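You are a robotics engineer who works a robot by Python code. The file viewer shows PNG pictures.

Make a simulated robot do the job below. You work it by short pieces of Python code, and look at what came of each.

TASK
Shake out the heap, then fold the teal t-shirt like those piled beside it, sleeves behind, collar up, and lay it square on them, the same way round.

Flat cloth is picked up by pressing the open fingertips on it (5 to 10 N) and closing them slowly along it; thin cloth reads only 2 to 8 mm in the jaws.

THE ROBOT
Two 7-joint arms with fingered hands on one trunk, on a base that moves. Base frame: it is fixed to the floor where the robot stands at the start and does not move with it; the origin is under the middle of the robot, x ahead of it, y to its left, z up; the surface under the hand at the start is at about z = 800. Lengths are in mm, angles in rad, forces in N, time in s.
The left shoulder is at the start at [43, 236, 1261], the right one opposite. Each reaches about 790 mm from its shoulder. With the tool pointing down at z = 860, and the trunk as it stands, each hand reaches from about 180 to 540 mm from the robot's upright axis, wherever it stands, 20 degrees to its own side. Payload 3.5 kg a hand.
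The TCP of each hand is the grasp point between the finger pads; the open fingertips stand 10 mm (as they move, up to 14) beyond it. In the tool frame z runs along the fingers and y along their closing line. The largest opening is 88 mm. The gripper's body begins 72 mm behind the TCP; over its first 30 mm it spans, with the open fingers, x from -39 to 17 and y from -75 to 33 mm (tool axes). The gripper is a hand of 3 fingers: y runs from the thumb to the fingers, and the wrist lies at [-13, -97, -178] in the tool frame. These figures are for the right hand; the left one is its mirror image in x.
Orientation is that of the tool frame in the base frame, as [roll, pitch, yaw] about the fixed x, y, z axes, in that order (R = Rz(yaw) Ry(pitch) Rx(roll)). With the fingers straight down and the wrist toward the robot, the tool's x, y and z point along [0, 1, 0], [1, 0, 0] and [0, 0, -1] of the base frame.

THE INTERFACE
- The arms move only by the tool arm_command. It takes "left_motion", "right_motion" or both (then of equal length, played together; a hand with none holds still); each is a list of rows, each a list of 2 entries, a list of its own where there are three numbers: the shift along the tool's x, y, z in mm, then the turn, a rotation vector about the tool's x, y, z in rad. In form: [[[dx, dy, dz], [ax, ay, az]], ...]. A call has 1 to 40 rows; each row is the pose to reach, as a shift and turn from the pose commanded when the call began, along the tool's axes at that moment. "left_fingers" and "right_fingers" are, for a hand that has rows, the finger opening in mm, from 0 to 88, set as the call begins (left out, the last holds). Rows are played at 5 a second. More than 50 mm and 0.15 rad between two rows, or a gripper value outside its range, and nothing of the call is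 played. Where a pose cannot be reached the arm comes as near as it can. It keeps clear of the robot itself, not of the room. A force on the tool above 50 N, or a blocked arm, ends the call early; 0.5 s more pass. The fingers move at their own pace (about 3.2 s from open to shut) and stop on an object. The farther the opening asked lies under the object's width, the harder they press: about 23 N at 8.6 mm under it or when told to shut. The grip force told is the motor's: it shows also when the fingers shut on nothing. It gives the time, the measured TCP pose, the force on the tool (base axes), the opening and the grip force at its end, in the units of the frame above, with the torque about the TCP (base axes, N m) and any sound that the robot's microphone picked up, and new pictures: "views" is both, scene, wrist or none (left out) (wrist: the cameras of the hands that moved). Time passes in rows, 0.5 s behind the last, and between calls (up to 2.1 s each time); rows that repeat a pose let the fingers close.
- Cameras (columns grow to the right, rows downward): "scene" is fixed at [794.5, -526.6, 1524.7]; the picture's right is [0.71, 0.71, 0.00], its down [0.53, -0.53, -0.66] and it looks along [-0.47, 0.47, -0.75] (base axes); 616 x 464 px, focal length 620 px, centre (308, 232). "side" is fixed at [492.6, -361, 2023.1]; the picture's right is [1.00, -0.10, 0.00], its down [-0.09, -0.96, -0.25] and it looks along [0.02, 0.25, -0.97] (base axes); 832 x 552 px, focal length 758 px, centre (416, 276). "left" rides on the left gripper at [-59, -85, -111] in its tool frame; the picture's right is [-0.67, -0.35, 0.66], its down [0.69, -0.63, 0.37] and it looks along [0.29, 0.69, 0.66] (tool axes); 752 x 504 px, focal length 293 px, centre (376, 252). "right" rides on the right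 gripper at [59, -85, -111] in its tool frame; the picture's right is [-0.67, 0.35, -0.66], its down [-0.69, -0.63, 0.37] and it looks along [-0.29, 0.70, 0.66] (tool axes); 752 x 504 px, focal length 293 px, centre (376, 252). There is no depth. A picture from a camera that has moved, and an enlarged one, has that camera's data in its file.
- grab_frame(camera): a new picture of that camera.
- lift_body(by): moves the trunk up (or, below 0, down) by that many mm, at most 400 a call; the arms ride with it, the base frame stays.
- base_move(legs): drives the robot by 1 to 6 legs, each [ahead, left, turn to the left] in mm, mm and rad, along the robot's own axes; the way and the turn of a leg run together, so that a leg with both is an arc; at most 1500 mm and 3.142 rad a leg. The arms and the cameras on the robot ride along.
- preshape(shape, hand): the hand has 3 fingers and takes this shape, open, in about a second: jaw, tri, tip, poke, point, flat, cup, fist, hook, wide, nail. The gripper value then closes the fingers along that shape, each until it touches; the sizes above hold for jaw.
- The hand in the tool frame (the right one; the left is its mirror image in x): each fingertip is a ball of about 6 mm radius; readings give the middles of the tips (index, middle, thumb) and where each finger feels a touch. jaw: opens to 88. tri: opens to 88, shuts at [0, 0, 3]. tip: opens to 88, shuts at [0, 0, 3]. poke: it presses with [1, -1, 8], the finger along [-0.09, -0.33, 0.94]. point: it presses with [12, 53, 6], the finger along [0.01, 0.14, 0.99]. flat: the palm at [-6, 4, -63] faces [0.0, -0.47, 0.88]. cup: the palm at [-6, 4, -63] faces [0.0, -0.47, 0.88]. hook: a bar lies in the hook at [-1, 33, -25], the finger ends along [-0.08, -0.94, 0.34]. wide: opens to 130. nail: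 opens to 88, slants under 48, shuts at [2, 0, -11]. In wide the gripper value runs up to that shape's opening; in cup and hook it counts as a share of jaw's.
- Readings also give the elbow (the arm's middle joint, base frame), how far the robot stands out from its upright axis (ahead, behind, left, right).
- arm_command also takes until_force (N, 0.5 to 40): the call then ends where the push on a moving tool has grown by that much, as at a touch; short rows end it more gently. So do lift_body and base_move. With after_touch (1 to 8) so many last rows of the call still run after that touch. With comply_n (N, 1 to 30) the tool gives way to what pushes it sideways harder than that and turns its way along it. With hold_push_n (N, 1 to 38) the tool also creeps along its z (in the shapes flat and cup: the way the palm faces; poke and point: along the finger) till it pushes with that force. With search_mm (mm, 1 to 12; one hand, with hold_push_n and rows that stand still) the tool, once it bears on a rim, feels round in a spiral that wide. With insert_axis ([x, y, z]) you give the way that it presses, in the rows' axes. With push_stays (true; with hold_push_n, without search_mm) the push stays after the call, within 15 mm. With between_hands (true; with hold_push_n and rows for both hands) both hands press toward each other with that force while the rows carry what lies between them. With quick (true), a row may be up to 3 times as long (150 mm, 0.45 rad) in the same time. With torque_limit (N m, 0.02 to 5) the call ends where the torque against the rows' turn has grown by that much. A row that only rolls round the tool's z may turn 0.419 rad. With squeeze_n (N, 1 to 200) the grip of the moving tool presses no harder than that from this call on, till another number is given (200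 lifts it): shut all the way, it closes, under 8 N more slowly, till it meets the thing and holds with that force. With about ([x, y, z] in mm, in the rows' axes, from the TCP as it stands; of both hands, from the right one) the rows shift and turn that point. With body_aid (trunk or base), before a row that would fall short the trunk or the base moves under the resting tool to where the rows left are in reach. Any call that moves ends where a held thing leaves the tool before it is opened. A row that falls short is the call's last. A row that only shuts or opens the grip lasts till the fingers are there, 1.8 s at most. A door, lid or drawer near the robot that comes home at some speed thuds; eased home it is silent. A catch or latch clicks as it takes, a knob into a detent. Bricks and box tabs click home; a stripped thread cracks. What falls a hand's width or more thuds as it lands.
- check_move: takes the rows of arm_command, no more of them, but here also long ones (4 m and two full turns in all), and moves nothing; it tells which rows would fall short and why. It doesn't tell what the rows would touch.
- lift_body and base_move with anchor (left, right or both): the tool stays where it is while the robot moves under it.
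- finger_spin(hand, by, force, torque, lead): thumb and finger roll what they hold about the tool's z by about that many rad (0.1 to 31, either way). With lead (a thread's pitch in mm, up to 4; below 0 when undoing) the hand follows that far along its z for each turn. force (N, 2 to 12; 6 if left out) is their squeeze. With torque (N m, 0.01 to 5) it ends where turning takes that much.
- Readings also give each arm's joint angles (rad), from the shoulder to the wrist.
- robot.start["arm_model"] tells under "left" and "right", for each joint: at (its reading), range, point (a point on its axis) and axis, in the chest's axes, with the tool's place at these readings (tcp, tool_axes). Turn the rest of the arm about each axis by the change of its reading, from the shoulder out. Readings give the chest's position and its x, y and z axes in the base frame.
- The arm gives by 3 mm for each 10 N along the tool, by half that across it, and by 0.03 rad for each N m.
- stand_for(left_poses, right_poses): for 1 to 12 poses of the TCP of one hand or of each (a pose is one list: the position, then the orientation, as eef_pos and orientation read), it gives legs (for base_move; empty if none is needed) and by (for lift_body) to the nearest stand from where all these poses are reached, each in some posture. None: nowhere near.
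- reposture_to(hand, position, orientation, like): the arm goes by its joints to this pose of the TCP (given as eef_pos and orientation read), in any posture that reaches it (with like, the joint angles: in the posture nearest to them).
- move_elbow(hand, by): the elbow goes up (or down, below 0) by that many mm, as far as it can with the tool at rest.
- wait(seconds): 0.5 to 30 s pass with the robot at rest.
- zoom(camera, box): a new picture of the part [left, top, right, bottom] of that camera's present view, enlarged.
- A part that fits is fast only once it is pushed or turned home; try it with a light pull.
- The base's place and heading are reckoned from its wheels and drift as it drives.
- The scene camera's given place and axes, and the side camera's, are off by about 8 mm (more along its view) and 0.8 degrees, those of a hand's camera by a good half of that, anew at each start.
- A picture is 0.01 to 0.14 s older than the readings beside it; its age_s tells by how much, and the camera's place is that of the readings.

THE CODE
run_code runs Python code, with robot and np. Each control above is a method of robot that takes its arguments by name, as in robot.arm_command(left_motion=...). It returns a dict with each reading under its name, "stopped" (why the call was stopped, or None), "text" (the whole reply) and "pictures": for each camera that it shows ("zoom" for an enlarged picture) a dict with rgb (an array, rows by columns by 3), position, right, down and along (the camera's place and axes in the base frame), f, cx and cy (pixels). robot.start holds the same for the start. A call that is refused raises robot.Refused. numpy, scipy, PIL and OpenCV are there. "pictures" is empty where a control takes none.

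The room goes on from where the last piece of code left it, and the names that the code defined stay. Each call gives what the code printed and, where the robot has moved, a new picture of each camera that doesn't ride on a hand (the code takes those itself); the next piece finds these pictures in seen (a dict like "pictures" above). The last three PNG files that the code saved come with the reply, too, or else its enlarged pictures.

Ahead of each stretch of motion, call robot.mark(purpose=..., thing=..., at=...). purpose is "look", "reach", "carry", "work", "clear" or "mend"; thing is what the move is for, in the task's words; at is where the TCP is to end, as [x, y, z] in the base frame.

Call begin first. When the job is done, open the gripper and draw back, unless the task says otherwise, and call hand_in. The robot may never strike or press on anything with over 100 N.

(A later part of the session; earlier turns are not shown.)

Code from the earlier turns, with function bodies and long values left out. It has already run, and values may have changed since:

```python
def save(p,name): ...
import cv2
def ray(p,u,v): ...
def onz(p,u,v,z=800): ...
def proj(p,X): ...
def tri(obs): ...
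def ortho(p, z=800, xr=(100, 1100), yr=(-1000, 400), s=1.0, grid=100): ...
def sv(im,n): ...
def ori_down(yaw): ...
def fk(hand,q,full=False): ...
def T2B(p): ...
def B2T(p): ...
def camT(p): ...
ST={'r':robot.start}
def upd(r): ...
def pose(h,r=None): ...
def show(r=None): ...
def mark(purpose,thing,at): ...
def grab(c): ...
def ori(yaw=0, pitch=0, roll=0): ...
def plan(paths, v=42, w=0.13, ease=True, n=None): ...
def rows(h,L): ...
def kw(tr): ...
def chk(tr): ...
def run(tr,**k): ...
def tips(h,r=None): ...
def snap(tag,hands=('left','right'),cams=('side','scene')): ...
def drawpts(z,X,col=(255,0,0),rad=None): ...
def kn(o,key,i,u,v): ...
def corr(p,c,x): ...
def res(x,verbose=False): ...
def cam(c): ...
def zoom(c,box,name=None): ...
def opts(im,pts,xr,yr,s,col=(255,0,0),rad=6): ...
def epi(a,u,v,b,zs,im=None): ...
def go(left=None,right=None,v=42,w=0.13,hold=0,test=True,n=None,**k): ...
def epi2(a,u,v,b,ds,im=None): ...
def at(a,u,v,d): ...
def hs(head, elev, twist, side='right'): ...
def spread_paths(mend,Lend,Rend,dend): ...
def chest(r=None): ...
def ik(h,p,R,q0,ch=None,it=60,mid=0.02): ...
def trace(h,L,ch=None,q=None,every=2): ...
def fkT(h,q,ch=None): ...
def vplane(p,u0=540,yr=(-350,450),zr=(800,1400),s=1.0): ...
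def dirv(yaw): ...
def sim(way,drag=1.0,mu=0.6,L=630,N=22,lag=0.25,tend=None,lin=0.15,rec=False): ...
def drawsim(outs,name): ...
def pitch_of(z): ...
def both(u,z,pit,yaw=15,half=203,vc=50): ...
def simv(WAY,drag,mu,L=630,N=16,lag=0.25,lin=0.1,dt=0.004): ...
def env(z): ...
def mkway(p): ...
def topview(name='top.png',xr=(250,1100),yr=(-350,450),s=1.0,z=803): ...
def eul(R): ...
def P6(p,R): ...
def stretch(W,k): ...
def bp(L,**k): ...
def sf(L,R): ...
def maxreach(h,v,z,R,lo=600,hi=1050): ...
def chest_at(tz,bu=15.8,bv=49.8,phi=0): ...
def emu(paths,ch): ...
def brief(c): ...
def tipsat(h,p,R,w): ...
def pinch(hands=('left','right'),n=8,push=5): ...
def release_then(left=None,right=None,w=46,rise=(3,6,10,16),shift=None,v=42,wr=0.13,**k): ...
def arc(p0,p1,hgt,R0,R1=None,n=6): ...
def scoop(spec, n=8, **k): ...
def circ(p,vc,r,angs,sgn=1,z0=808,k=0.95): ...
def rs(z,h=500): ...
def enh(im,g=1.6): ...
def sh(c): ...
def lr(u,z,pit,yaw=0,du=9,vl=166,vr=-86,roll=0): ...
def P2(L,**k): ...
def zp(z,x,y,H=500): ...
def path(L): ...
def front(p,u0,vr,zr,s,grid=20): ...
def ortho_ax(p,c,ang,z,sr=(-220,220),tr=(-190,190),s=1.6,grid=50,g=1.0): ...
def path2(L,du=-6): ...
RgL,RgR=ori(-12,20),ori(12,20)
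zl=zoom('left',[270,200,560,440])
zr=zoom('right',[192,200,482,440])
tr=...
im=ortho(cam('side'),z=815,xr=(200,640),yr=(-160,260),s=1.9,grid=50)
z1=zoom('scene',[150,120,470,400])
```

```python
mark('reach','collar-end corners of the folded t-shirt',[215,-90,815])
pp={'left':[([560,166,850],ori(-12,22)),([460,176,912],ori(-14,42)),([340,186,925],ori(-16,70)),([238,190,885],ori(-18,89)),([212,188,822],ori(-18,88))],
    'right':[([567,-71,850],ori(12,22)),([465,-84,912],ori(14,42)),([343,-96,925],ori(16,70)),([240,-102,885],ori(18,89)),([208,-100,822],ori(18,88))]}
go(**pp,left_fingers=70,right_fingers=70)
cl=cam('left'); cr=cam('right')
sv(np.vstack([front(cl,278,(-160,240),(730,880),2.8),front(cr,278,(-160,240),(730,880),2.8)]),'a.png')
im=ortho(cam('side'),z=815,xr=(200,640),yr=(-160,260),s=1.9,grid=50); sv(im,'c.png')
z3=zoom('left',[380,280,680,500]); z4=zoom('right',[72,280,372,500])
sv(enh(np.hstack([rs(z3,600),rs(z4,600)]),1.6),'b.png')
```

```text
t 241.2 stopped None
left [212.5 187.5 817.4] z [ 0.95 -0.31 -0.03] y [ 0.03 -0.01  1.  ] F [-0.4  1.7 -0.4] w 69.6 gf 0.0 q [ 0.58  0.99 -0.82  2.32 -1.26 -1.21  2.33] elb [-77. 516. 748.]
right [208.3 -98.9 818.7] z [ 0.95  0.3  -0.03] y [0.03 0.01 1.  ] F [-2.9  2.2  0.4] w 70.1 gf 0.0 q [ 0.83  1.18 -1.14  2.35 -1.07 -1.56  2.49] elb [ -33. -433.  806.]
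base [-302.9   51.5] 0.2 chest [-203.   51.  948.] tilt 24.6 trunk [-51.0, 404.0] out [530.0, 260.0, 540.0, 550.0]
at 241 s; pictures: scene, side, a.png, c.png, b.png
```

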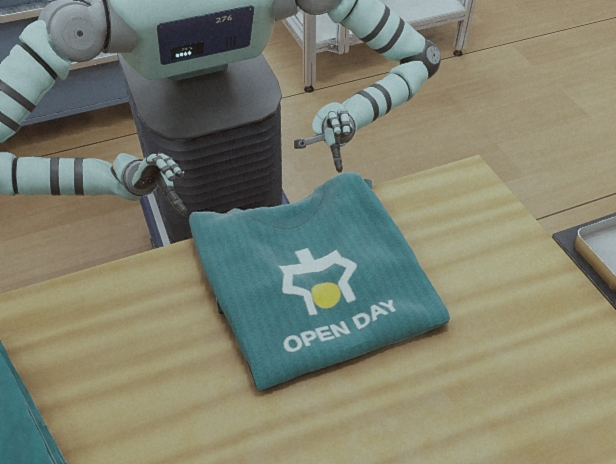

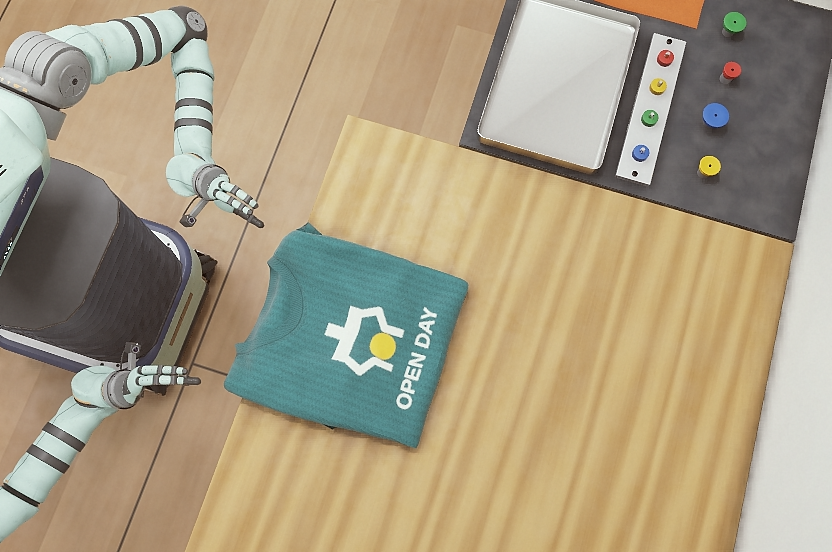

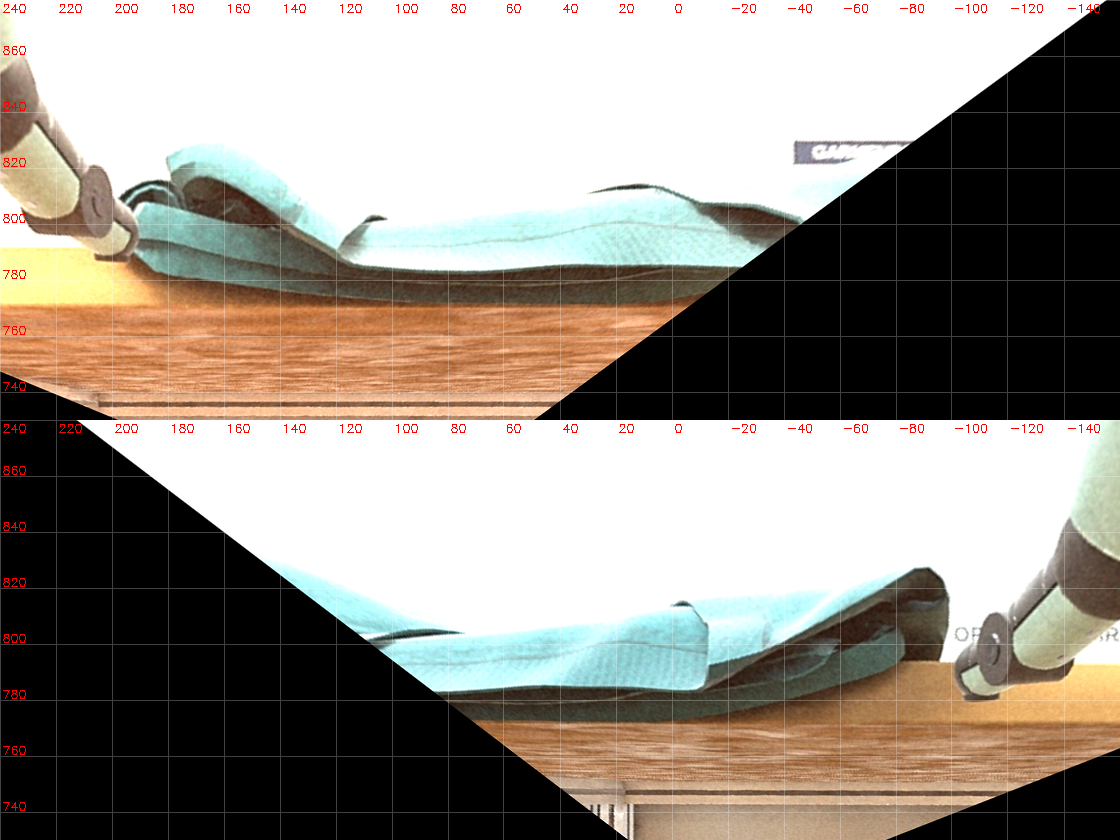

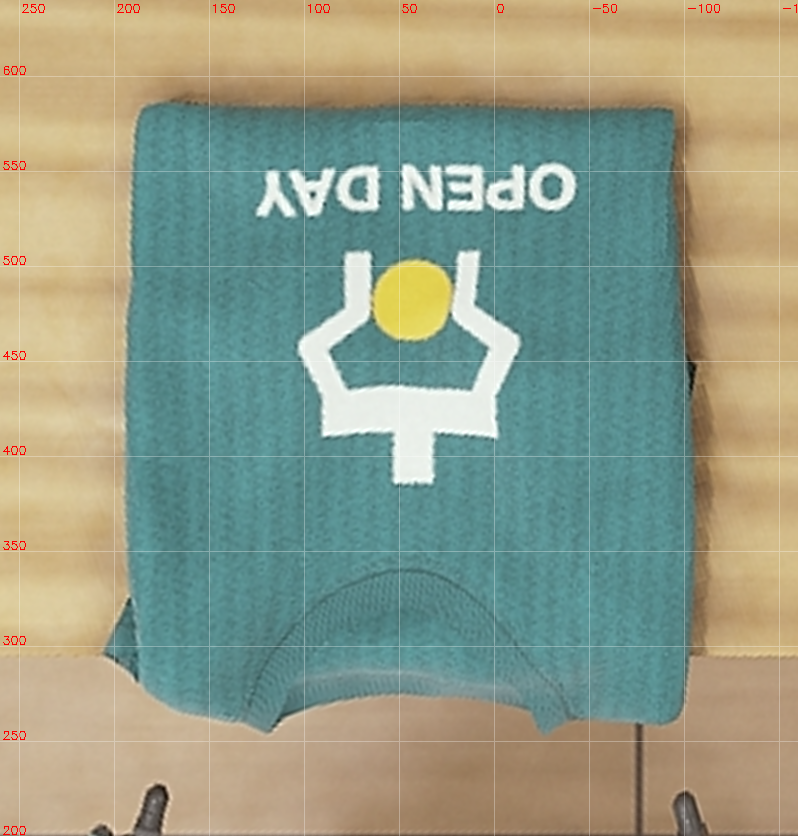

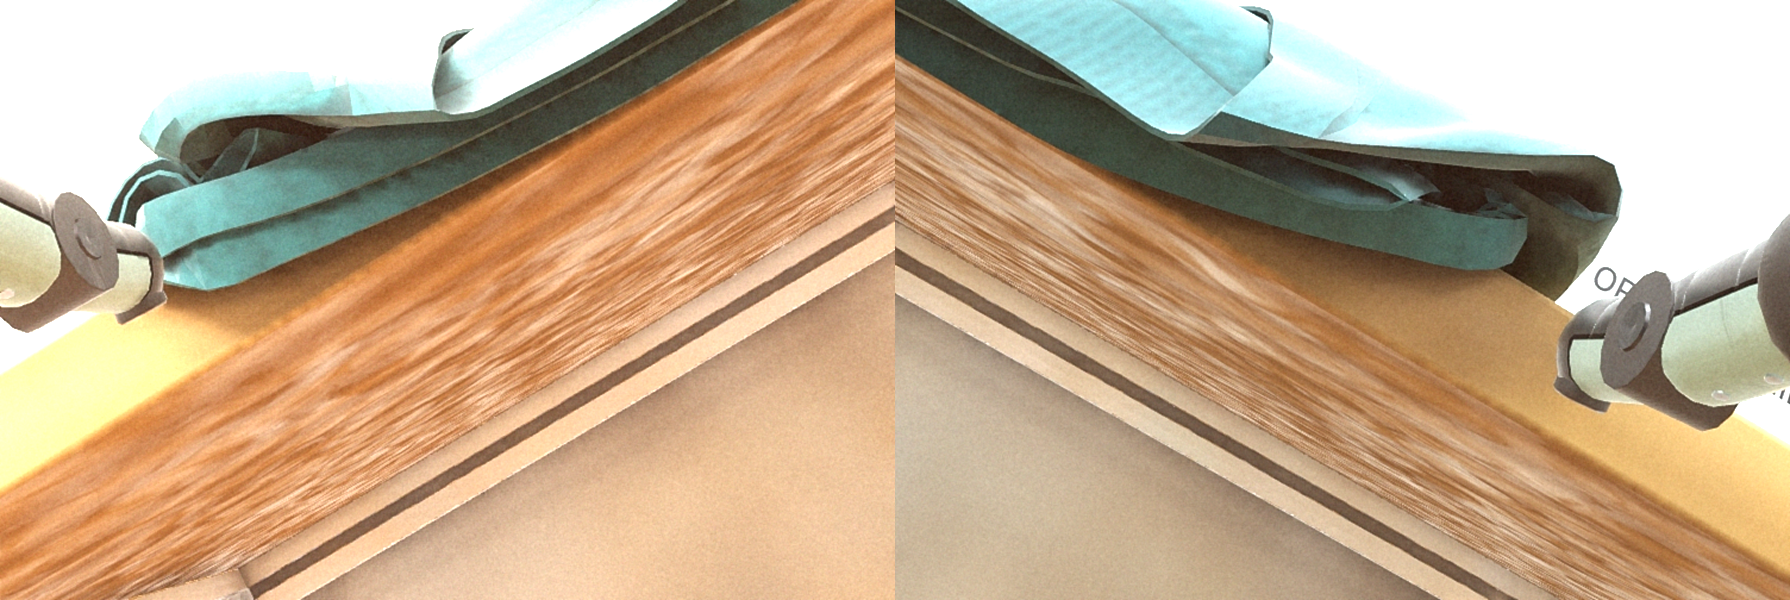

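```python
cl0,cr0,z30,z40=cl,cr,z3,z4
RhL,RhR=ori(-18,88),ori(18,88)
go(left=[([228,182,809],RhL),([258,174,808],RhL)],right=[([226,-88,810],RhR),([258,-77,810],RhR)],v=18,left_fingers=76,right_fingers=76)
cl=cam('left'); cr=cam('right')
print(cl0['position'].round(1),cl['position'].round(1),cr0['position'].round(1),cr['position'].round(1))
sv(np.vstack([front(cl,285,(-160,240),(730,880),2.8),front(cr,285,(-160,240),(730,880),2.8)]),'a.png')
z3=zoom('left',[330,260,630,480]); z4=zoom('right',[122,260,422,480])
sv(enh(np.hstack([rs(z3,600),rs(z4,600)]),1.6),'b.png')
sd=cam('side'); zs=zoom('side',[200,190,350,420]); 
im=ortho(zs,z=801,xr=(220,340),yr=(-130,230),s=4,grid=20)
for h in('left','right'):
    uv,_=proj(sd,tips(h)); opts(im,[onz(sd,a,b,801) for a,b in uv],(220,340),(-130,230),4)
sv(im,'c.png')
```

```text
t 242.7 stopped None
left [257.9 174.  807.7] z [ 0.95 -0.31 -0.04] y [ 0.04 -0.01  1.  ] F [-2.  -1.7 -1.5] w 75.5 gf 0.3 q [ 0.68  0.91 -0.82  2.16 -1.26 -1.14  2.36] elb [-50. 494. 737.]
right [257.9 -77.3 810.5] z [ 0.95  0.31 -0.04] y [0.04 0.01 1.  ] F [-4.2  2.2  0.2] w 76.2 gf 0.0 q [ 0.94  1.08 -1.14  2.19 -1.02 -1.48  2.5 ] elb [  -2. -410.  796.]
base [-302.8   51.6] 0.2 chest [-203.   51.  948.] tilt 24.6 trunk [-51.0, 404.0] out [580.0, 260.0, 520.0, 520.0]
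[ 85.9 163.2 730.5] [130.6 149.6 722. ] [ 82.9 -74.8 744.8] [131.4 -54.7 738. ]
at 243 s; pictures: scene, side, a.png, b.png, c.png
```

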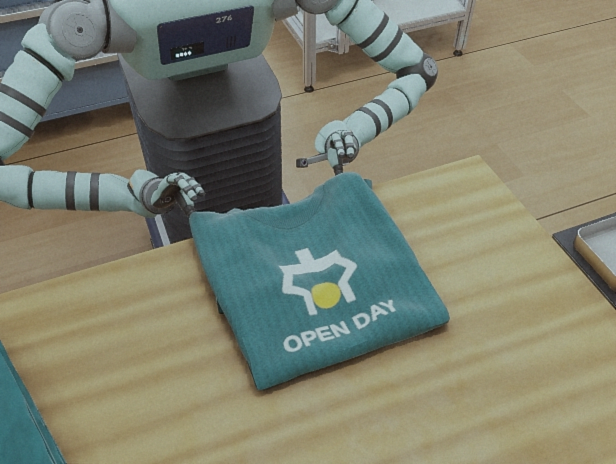

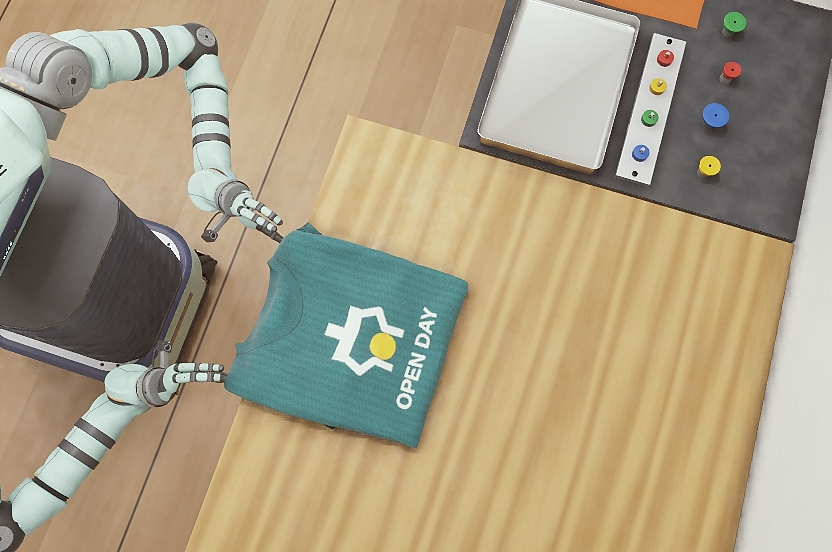

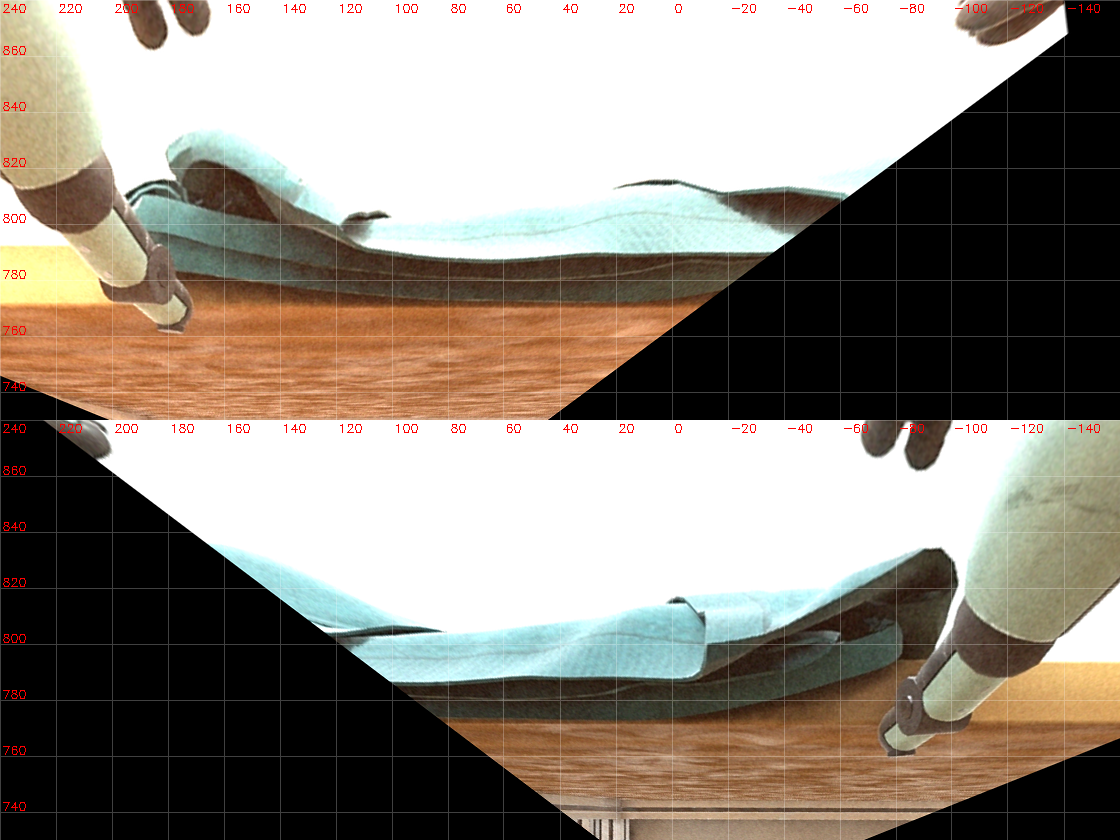

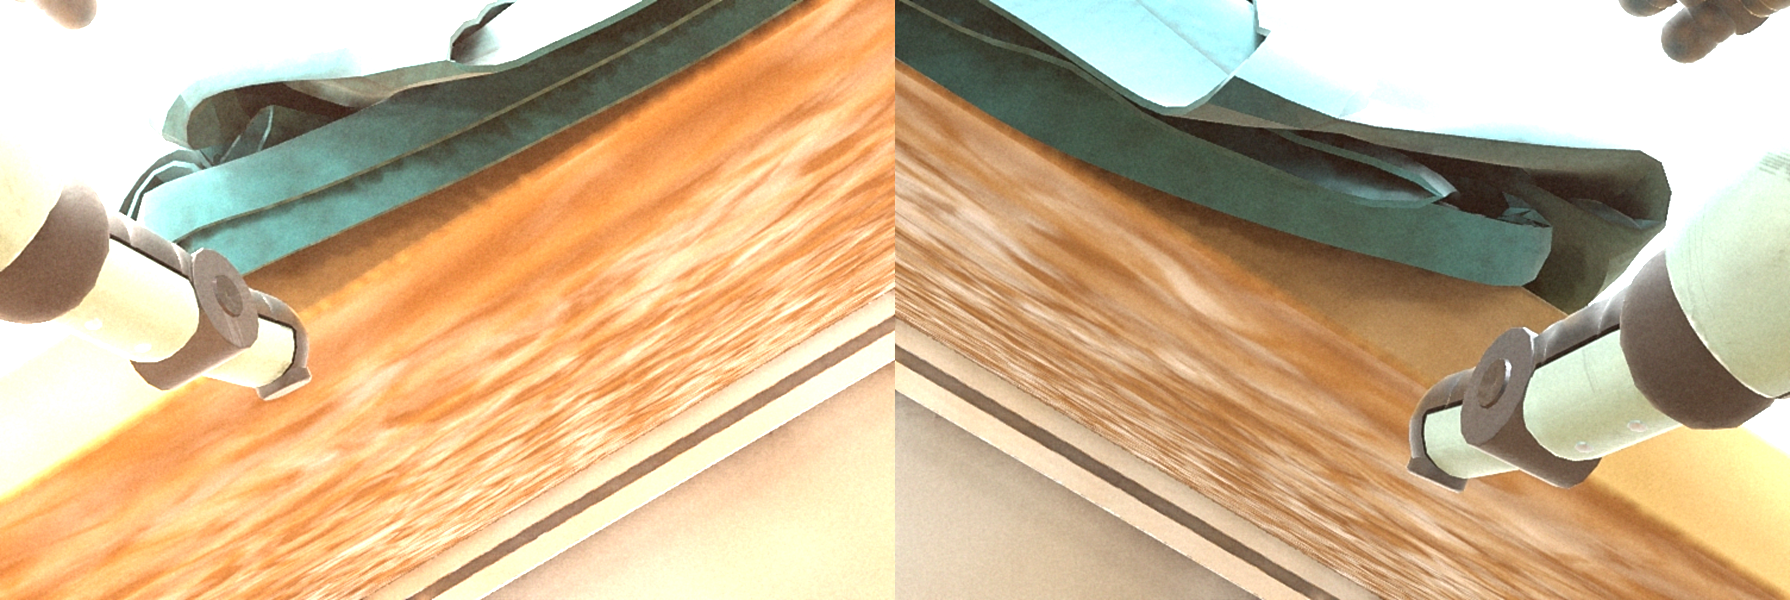

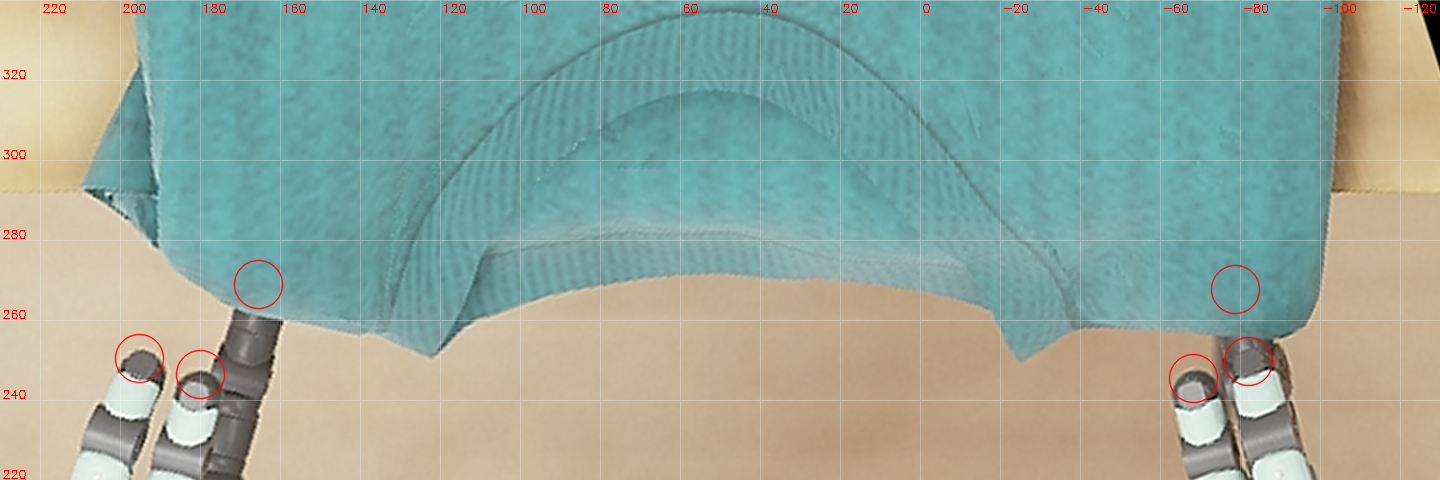

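```python
def lowedge(p,u0,v):
    zs=np.arange(755,815,0.2); P=np.stack([np.full_like(zs,u0),np.full_like(zs,v),zs],-1); uv,w=proj(p,P)
    im=np.asarray(p['rgb']).astype(np.float32); im=cv2.GaussianBlur(im,(0,0),1.0)
    c=cv2.remap(im,uv[None,:,0].astype(np.float32),uv[None,:,1].astype(np.float32),cv2.INTER_LINEAR)[0]
    t=(c[:,1]>c[:,0]*1.05)&(c.sum(1)>8)
    i=np.argmax(t); return zs[i] if t.any() else np.nan
for nm,a,b,vs in (('L',z30,z3,(170,165,160,150,140,130)),('R',z40,z4,(-40,-50,-60,-66,-70))):
    for v in vs:
        us=np.arange(265,305,1.0); d=np.array([lowedge(a,u,v)-lowedge(b,u,v) for u in us]); k=np.polyfit(us,d,1); u0=-k[1]/k[0]
        print(nm,v,'u',round(u0,1),'z',round(lowedge(b,u0,v),1))
zp6=lambda z,x,y:zp(z,x,y,600)
for A,B in (((1470-895,269),(1490-895,286)),((1526-895,232),(1551-895,250)),((1612-895,165),(1662-895,163)),((1405-895,203),(1427-895,204))):
    print(tri([zp6(z40,*A),zp6(z4,*B)]))
for A,B in (((140,135),(164,127)),((168,172),(178,163)),((255,130),(270,107))): print(tri([zp6(z30,*A),zp6(z3,*B)]))
```

```text
L 170 u 282.5 z 781.8
L 165 u 283.2 z 781.4
L 160 u 282.9 z 780.6
L 150 u 283.0 z 779.2
L 140 u 283.7 z 778.2
L 130 u 284.3 z 777.2
R -40 u 289.6 z 783.0
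R -50 u 289.7 z 785.8
R -60 u 289.0 z 788.6
R -66 u 289.2 z 790.2
R -70 u 289.4 z 791.6
(array([294.58186915, -76.32563757, 794.80561858]), [np.float64(0.0792757346190882), np.float64(0.07927573461911774)])
(array([291.13437297, -83.25299434, 806.79222458]), [np.float64(0.6736110211240983), np.float64(0.6736110211239852)])
(array([263.31272464, -90.63565451, 821.03637232]), [np.float64(0.13969057726991443), np.float64(0.13969057726992273)])
(array([276.19375398, -56.54058561, 795.04710053]), [np.float64(0.11874638166052981), np.float64(0.11874638166049245)])
(array([312.31072021, 183.59190043, 839.71008493]), [np.float64(0.08354846044777117), np.float64(0.0835484604477014)])
(array([293.82371496, 180.610961  , 817.49628039]), [np.float64(0.23700672787053273), np.float64(0.23700672787051844)])
(array([282.4719805 , 155.35498171, 810.23293262]), [np.float64(0.16711231912672686), np.float64(0.16711231912663344)])
at 243 s; pictures: none, as the robot has not moved
```

```python
QL=np.array([286,166,806.]); QR=np.array([287,-56,807.])
mark('reach','collar-end corners of the folded t-shirt',QR)
go(left=[(QL,RhL)],right=[(QR,RhR)],v=12,hold=1)
z3=zoom('left',[300,230,600,450]); z4=zoom('right',[152,230,452,450])
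sv(enh(np.hstack([rs(z3,600),rs(z4,600)]),1.6),'b.png')
print(tips('left').round(1),tips('right').round(1))
```

```text
t 244.2 stopped None
left [285.9 166.5 806.1] z [ 0.95 -0.31 -0.04] y [ 0.04 -0.01  1.  ] F [ 0.1  0.9 -2. ] w 75.5 gf 0.1 q [ 0.76  0.88 -0.82  2.08 -1.24 -1.12  2.38] elb [-29. 482. 736.]
right [286.5 -55.5 806.4] z [ 0.95  0.31 -0.04] y [0.03 0.01 1.  ] F [-4.   2.   0.3] w 76.2 gf 0.1 q [ 1.    0.99 -1.13  2.08 -1.02 -1.43  2.48] elb [  18. -387.  783.]
base [-302.8   51.6] 0.2 chest [-203.   51.  948.] tilt 24.7 trunk [-51.0, 404.0] out [610.0, 260.0, 500.0, 500.0]
[[289.  159.  850.5]
 [292.6 173.7 849.9]
 [286.6 167.3 760.9]] [[289.  -49.5 850.5]
 [292.9 -62.7 850.1]
 [286.8 -55.4 761. ]]
at 244 s; pictures: scene, side, b.png
```

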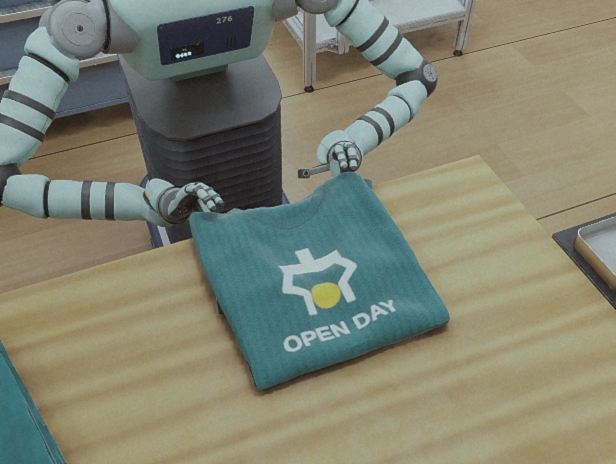

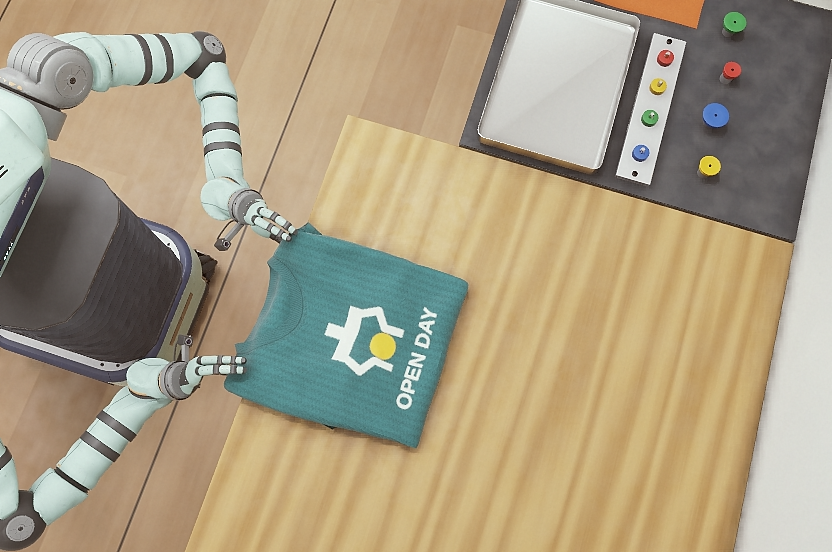

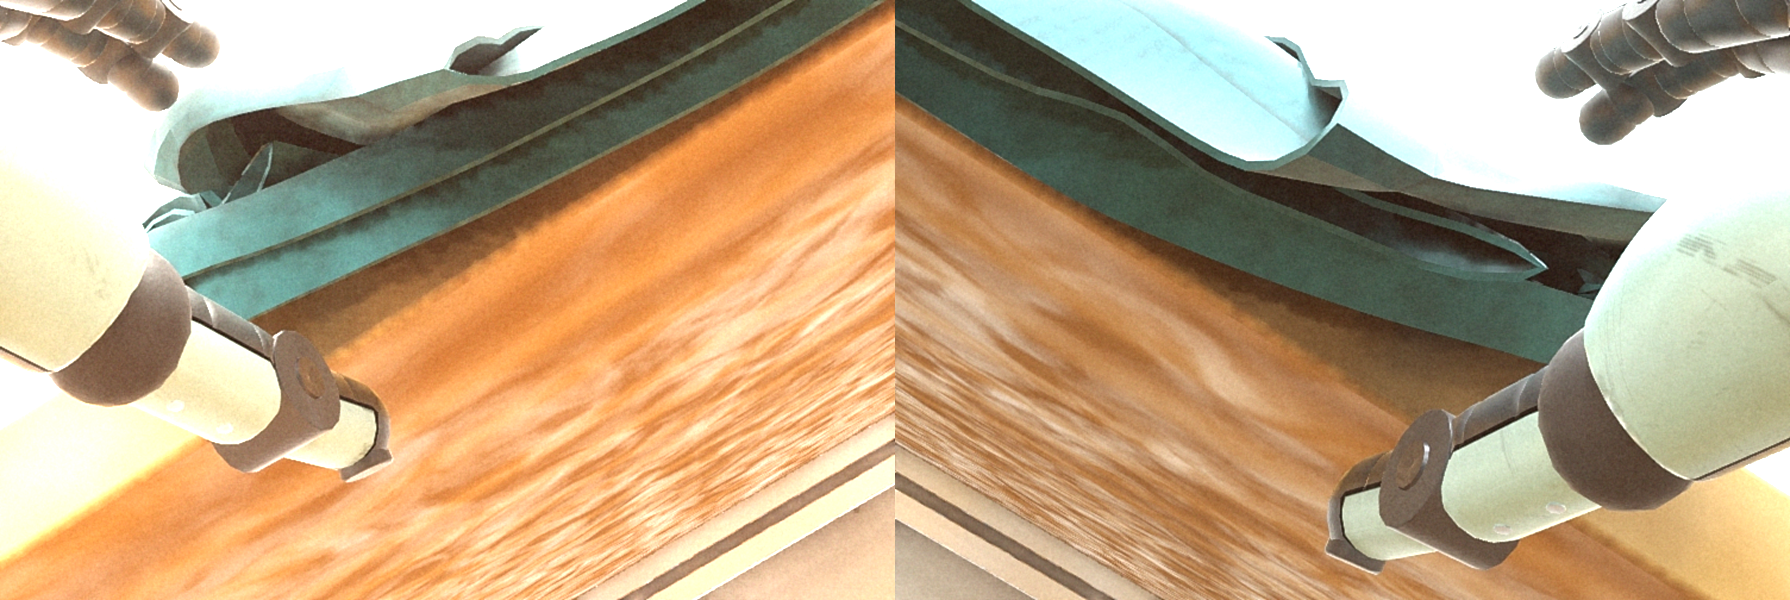

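```python
for nm,a,b,vs in (('L',z30,z3,(165,160,150,140)),('R',z40,z4,(-30,-40,-50,-56,-62))):
    for v in vs:
        us=np.arange(265,305,1.0); d=np.array([lowedge(a,u,v)-lowedge(b,u,v) for u in us]); k=np.polyfit(us,d,1); u0=-k[1]/k[0]
        print(nm,v,'u',round(u0,1),'z',round(lowedge(b,u0,v),1))
print(tri([zp6(z40,1405-895,203),zp6(z4,1530-895,279)]),tri([zp6(z30,255,130),zp6(z3,271,142)]))
# table's lower edge
def under(p,u0,v):
    zs=np.arange(760,785,0.2); P=np.stack([np.full_like(zs,u0),np.full_like(zs,v),zs],-1); uv,w=proj(p,P)
    im=cv2.GaussianBlur(np.asarray(p['rgb']).astype(np.float32),(0,0),1.5)
    c=cv2.remap(im,uv[None,:,0].astype(np.float32),uv[None,:,1].astype(np.float32),cv2.INTER_LINEAR)[0]
    g=np.gradient(cv2.GaussianBlur((c[:,1]/c[:,0])[:,None],(0,0),3)[:,0]); return zs[np.argmax(g[8:-8])+8]
cl2,cr2=cam('left'),cam('right')
for v in (-72,-76): print([ (u,round(under(z40,u,v),1),round(under(cr0,u,v),1)) for u in (290,296,302)])
sv(np.vstack([front(z3,290,(100,220),(750,830),6,10),front(z4,290,(-110,10),(750,830),6,10)]),'a.png')
```

```text
L 165 u 283.5 z 781.4
L 160 u 283.5 z 780.6
L 150 u 283.7 z 779.4
L 140 u 284.5 z 778.4
R -30 u 289.3 z 780.6
R -40 u 289.3 z 783.0
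R -50 u 293.2 z 787.2
R -56 u 272.3 z 781.4
R -62 u 298.8 z 793.0
(array([269.23726503, -57.41331554, 792.95619675]), [np.float64(0.456282911959268), np.float64(0.45628291195930626)]) (array([282.27990474, 155.41896319, 810.12885141]), [np.float64(0.10601478222419851), np.float64(0.10601478222416993)])
[(290, np.float64(762.0), np.float64(764.4)), (296, np.float64(762.6), np.float64(764.8)), (302, np.float64(763.0), np.float64(765.4))]
[(290, np.float64(774.4), np.float64(771.4)), (296, np.float64(775.2), np.float64(772.2)), (302, np.float64(776.0), np.float64(773.0))]
at 244 s; pictures: a.png
```

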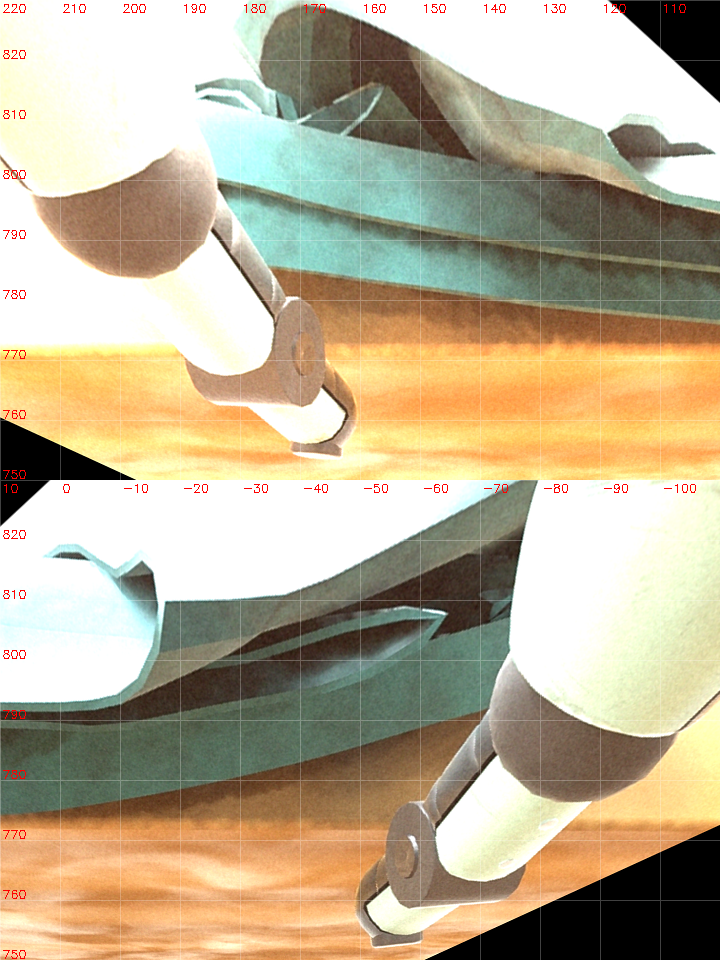

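```python
tr={'left':[(QL+[1,0,0],RhL)]*7,'right':[(QR+[1.5,1,0],RhR)]*7}
run(tr,left_fingers=22,right_fingers=22); show()
z3=zoom('left',[300,230,540,410]); z4=zoom('right',[212,230,452,410])
sv(enh(np.hstack([rs(z3,600),rs(z4,600)]),1.7),'b.png')
print(tips('left').round(1),tips('right').round(1))
```

```text
t 246.0 stopped None
left [287.2 166.  803.3] z [ 0.95 -0.31 -0.04] y [ 0.04 -0.01  1.  ] F [-0.5  0.3 -9.7] w 16.0 gf 6.5 q [ 0.76  0.88 -0.83  2.08 -1.24 -1.12  2.37] elb [-30. 483. 736.]
right [288.5 -55.  804.4] z [ 0.95  0.31 -0.04] y [0.04 0.01 1.  ] F [-7.6  2.7 -6.6] w 18.7 gf 0.1 q [ 1.    0.99 -1.13  2.08 -1.01 -1.43  2.47] elb [  18. -386.  783.]
base [-302.9   51.5] 0.2 chest [-201.   51.  947.] tilt 24.9 trunk [-51.0, 404.0] out [610.0, 260.0, 500.0, 500.0]
[[286.3 162.7 804.9]
 [291.1 174.8 812.4]
 [288.4 165.3 777.7]] [[289.8 -49.1 815.7]
 [293.9 -63.8 818.9]
 [289.7 -54.6 778.2]]
at 246 s; pictures: scene, side, b.png
```

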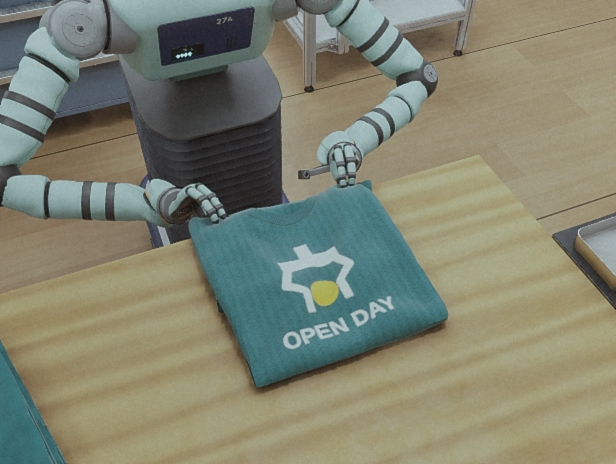

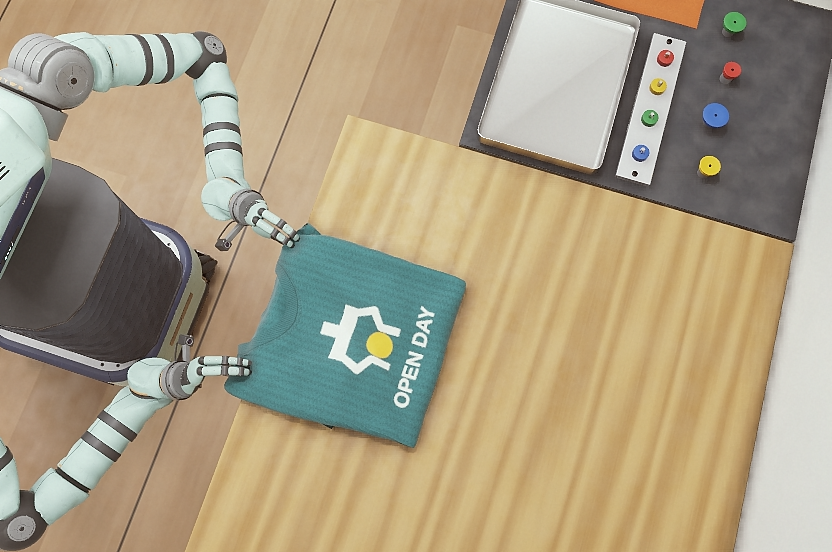

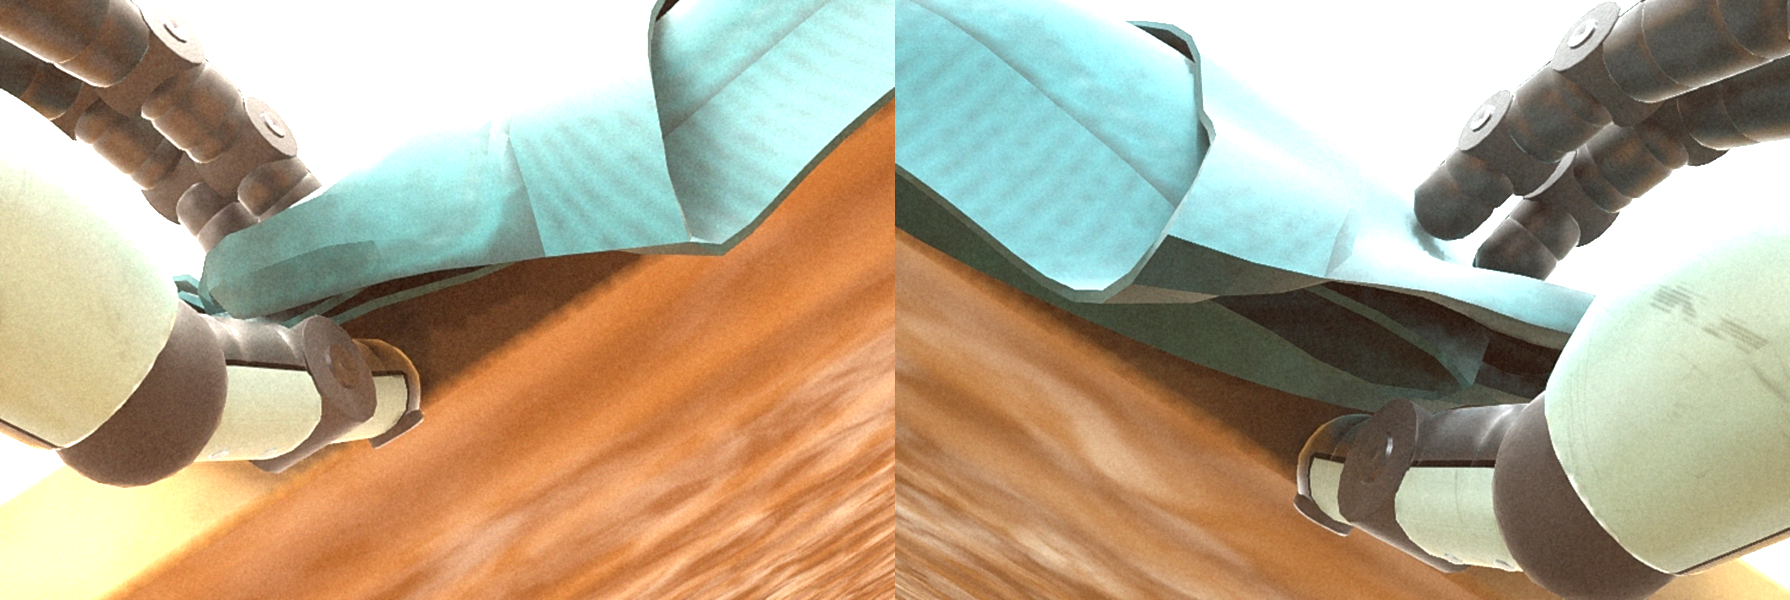

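```python
mark('mend','collar-end corners of the folded t-shirt',QR+[-3,1,0])
r=upd(robot.arm_command(left_motion=[[[0,0,-2],[0,0,0]],[[0,0,-4],[0,0,0]],[[0,0,-4],[0,0,0]]],right_motion=[[[0,0,-2.5],[0,0,0]],[[0,0,-4.5],[0,0,0]],[[0,0,-4.5],[0,0,0]]])); show()
z3=zoom('left',[300,230,540,410]); z4=zoom('right',[212,230,452,410])
sv(enh(np.hstack([rs(z3,600),rs(z4,600)]),1.7),'b.png')
print(tips('left').round(1),tips('right').round(1))
```

```text
t 248.0 stopped None
left [283.5 166.9 805.6] z [ 0.95 -0.31 -0.04] y [ 0.04 -0.01  1.  ] F [ 0.8  0.3 -2.8] w 6.9 gf 0.3 q [ 0.75  0.88 -0.82  2.09 -1.24 -1.12  2.36] elb [-32. 484. 736.]
right [287.2 -55.7 801. ] z [ 0.95  0.31 -0.05] y [0.05 0.01 1.  ] F [  0.1   5.6 -18.3] w 21.8 gf 0.1 q [ 1.    0.99 -1.13  2.08 -1.02 -1.43  2.48] elb [  16. -387.  782.]
base [-302.8   51.6] 0.2 chest [-200.   51.  947.] tilt 24.9 trunk [-51.0, 404.0] out [610.0, 260.0, 500.0, 500.0]
[[285.5 161.  811.8]
 [290.5 174.6 813.1]
 [285.4 165.4 790.8]] [[289.7 -50.  818.1]
 [293.8 -63.6 817.5]
 [289.  -54.3 778.8]]
at 248 s; pictures: scene, side, b.png
```

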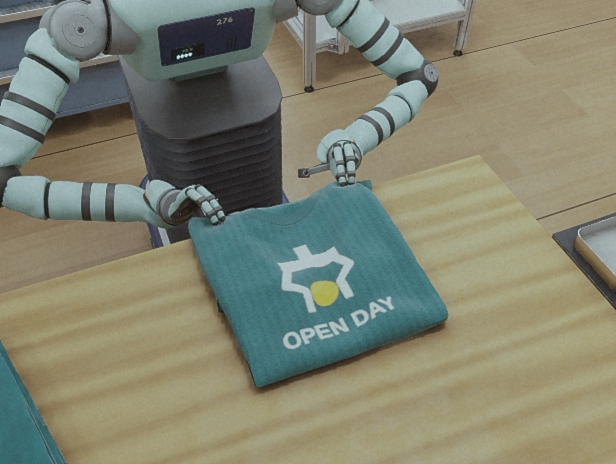

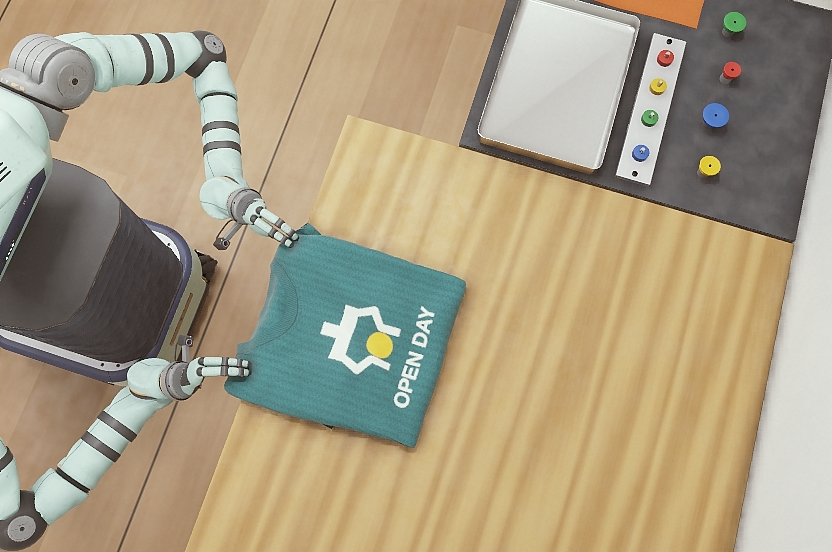

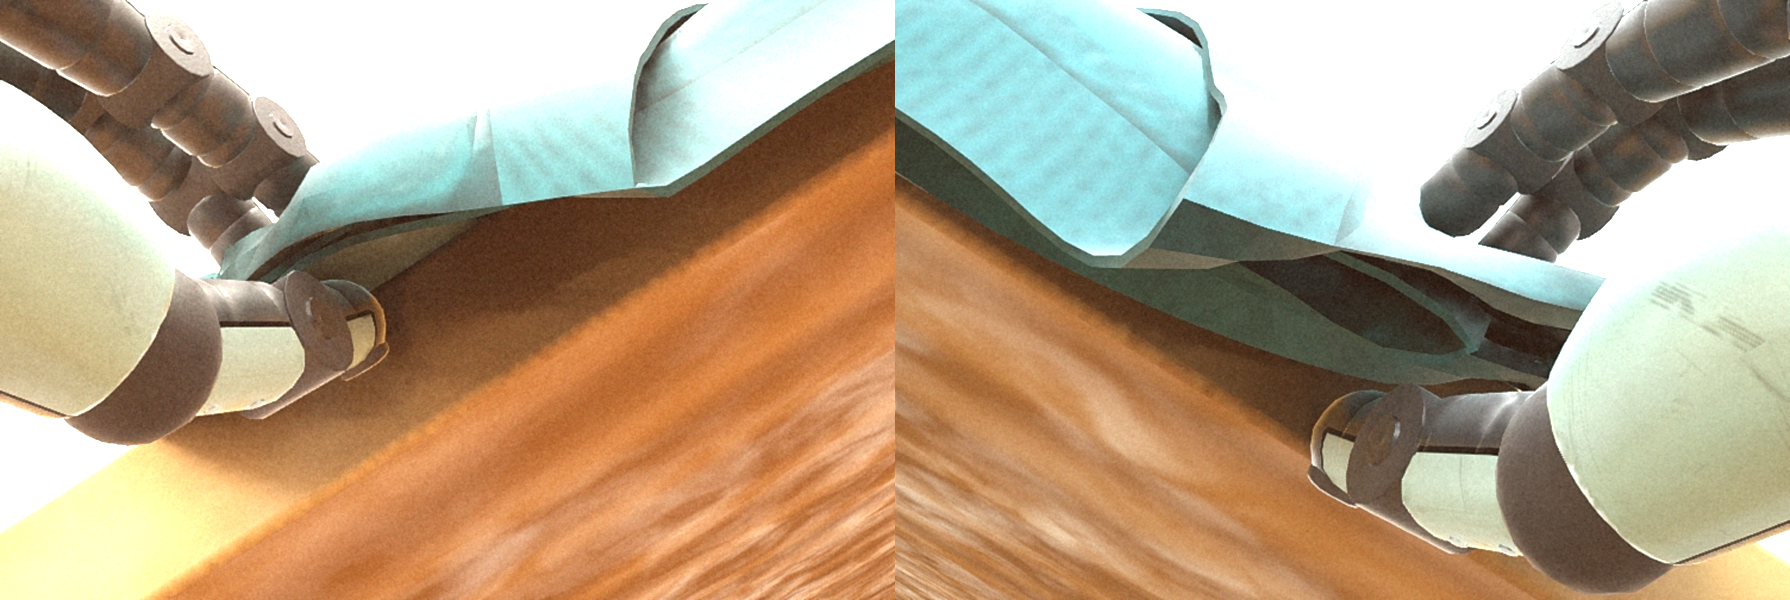

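```python
r=upd(robot.arm_command(right_motion=[[[0,-5,0],[0,0,0]],[[0,-9,-2],[0,0,0]],[[0,-9,-2.5],[0,0,0]],[[0,-4,-2],[0,0,0]],[[0,0,-1.5],[0,0,0]],[[0,0,-1.5],[0,0,0]]])); show()
z3=zoom('left',[300,230,540,410]); z4=zoom('right',[212,230,452,410])
sv(enh(np.hstack([rs(z3,600),rs(z4,600)]),2.0),'b.png')
print(tips('left').round(1),tips('right').round(1))
```

```text
t 250.1 stopped None
left [282.4 166.7 806.1] z [ 0.95 -0.31 -0.04] y [ 0.03 -0.02  1.  ] F [ 1.1  0.4 -2.7] w 3.8 gf 0.7 q [ 0.75  0.88 -0.82  2.09 -1.24 -1.12  2.37] elb [-32. 484. 736.]
right [282.8 -57.1 807. ] z [ 0.95  0.31 -0.04] y [0.03 0.01 1.  ] F [-3.4  2.8 -1. ] w 20.2 gf 0.0 q [ 0.99  1.   -1.12  2.09 -1.02 -1.43  2.47] elb [  15. -389.  782.]
base [-302.8   51.6] 0.2 chest [-203.   51.  948.] tilt 24.7 trunk [-51.0, 404.0] out [600.0, 260.0, 500.0, 500.0]
[[284.3 160.2 809.9]
 [289.6 174.  813.7]
 [284.2 166.2 792.5]] [[284.6 -51.  823.8]
 [289.8 -64.2 824. ]
 [285.  -56.5 788.5]]
at 250 s; pictures: scene, side, b.png
```

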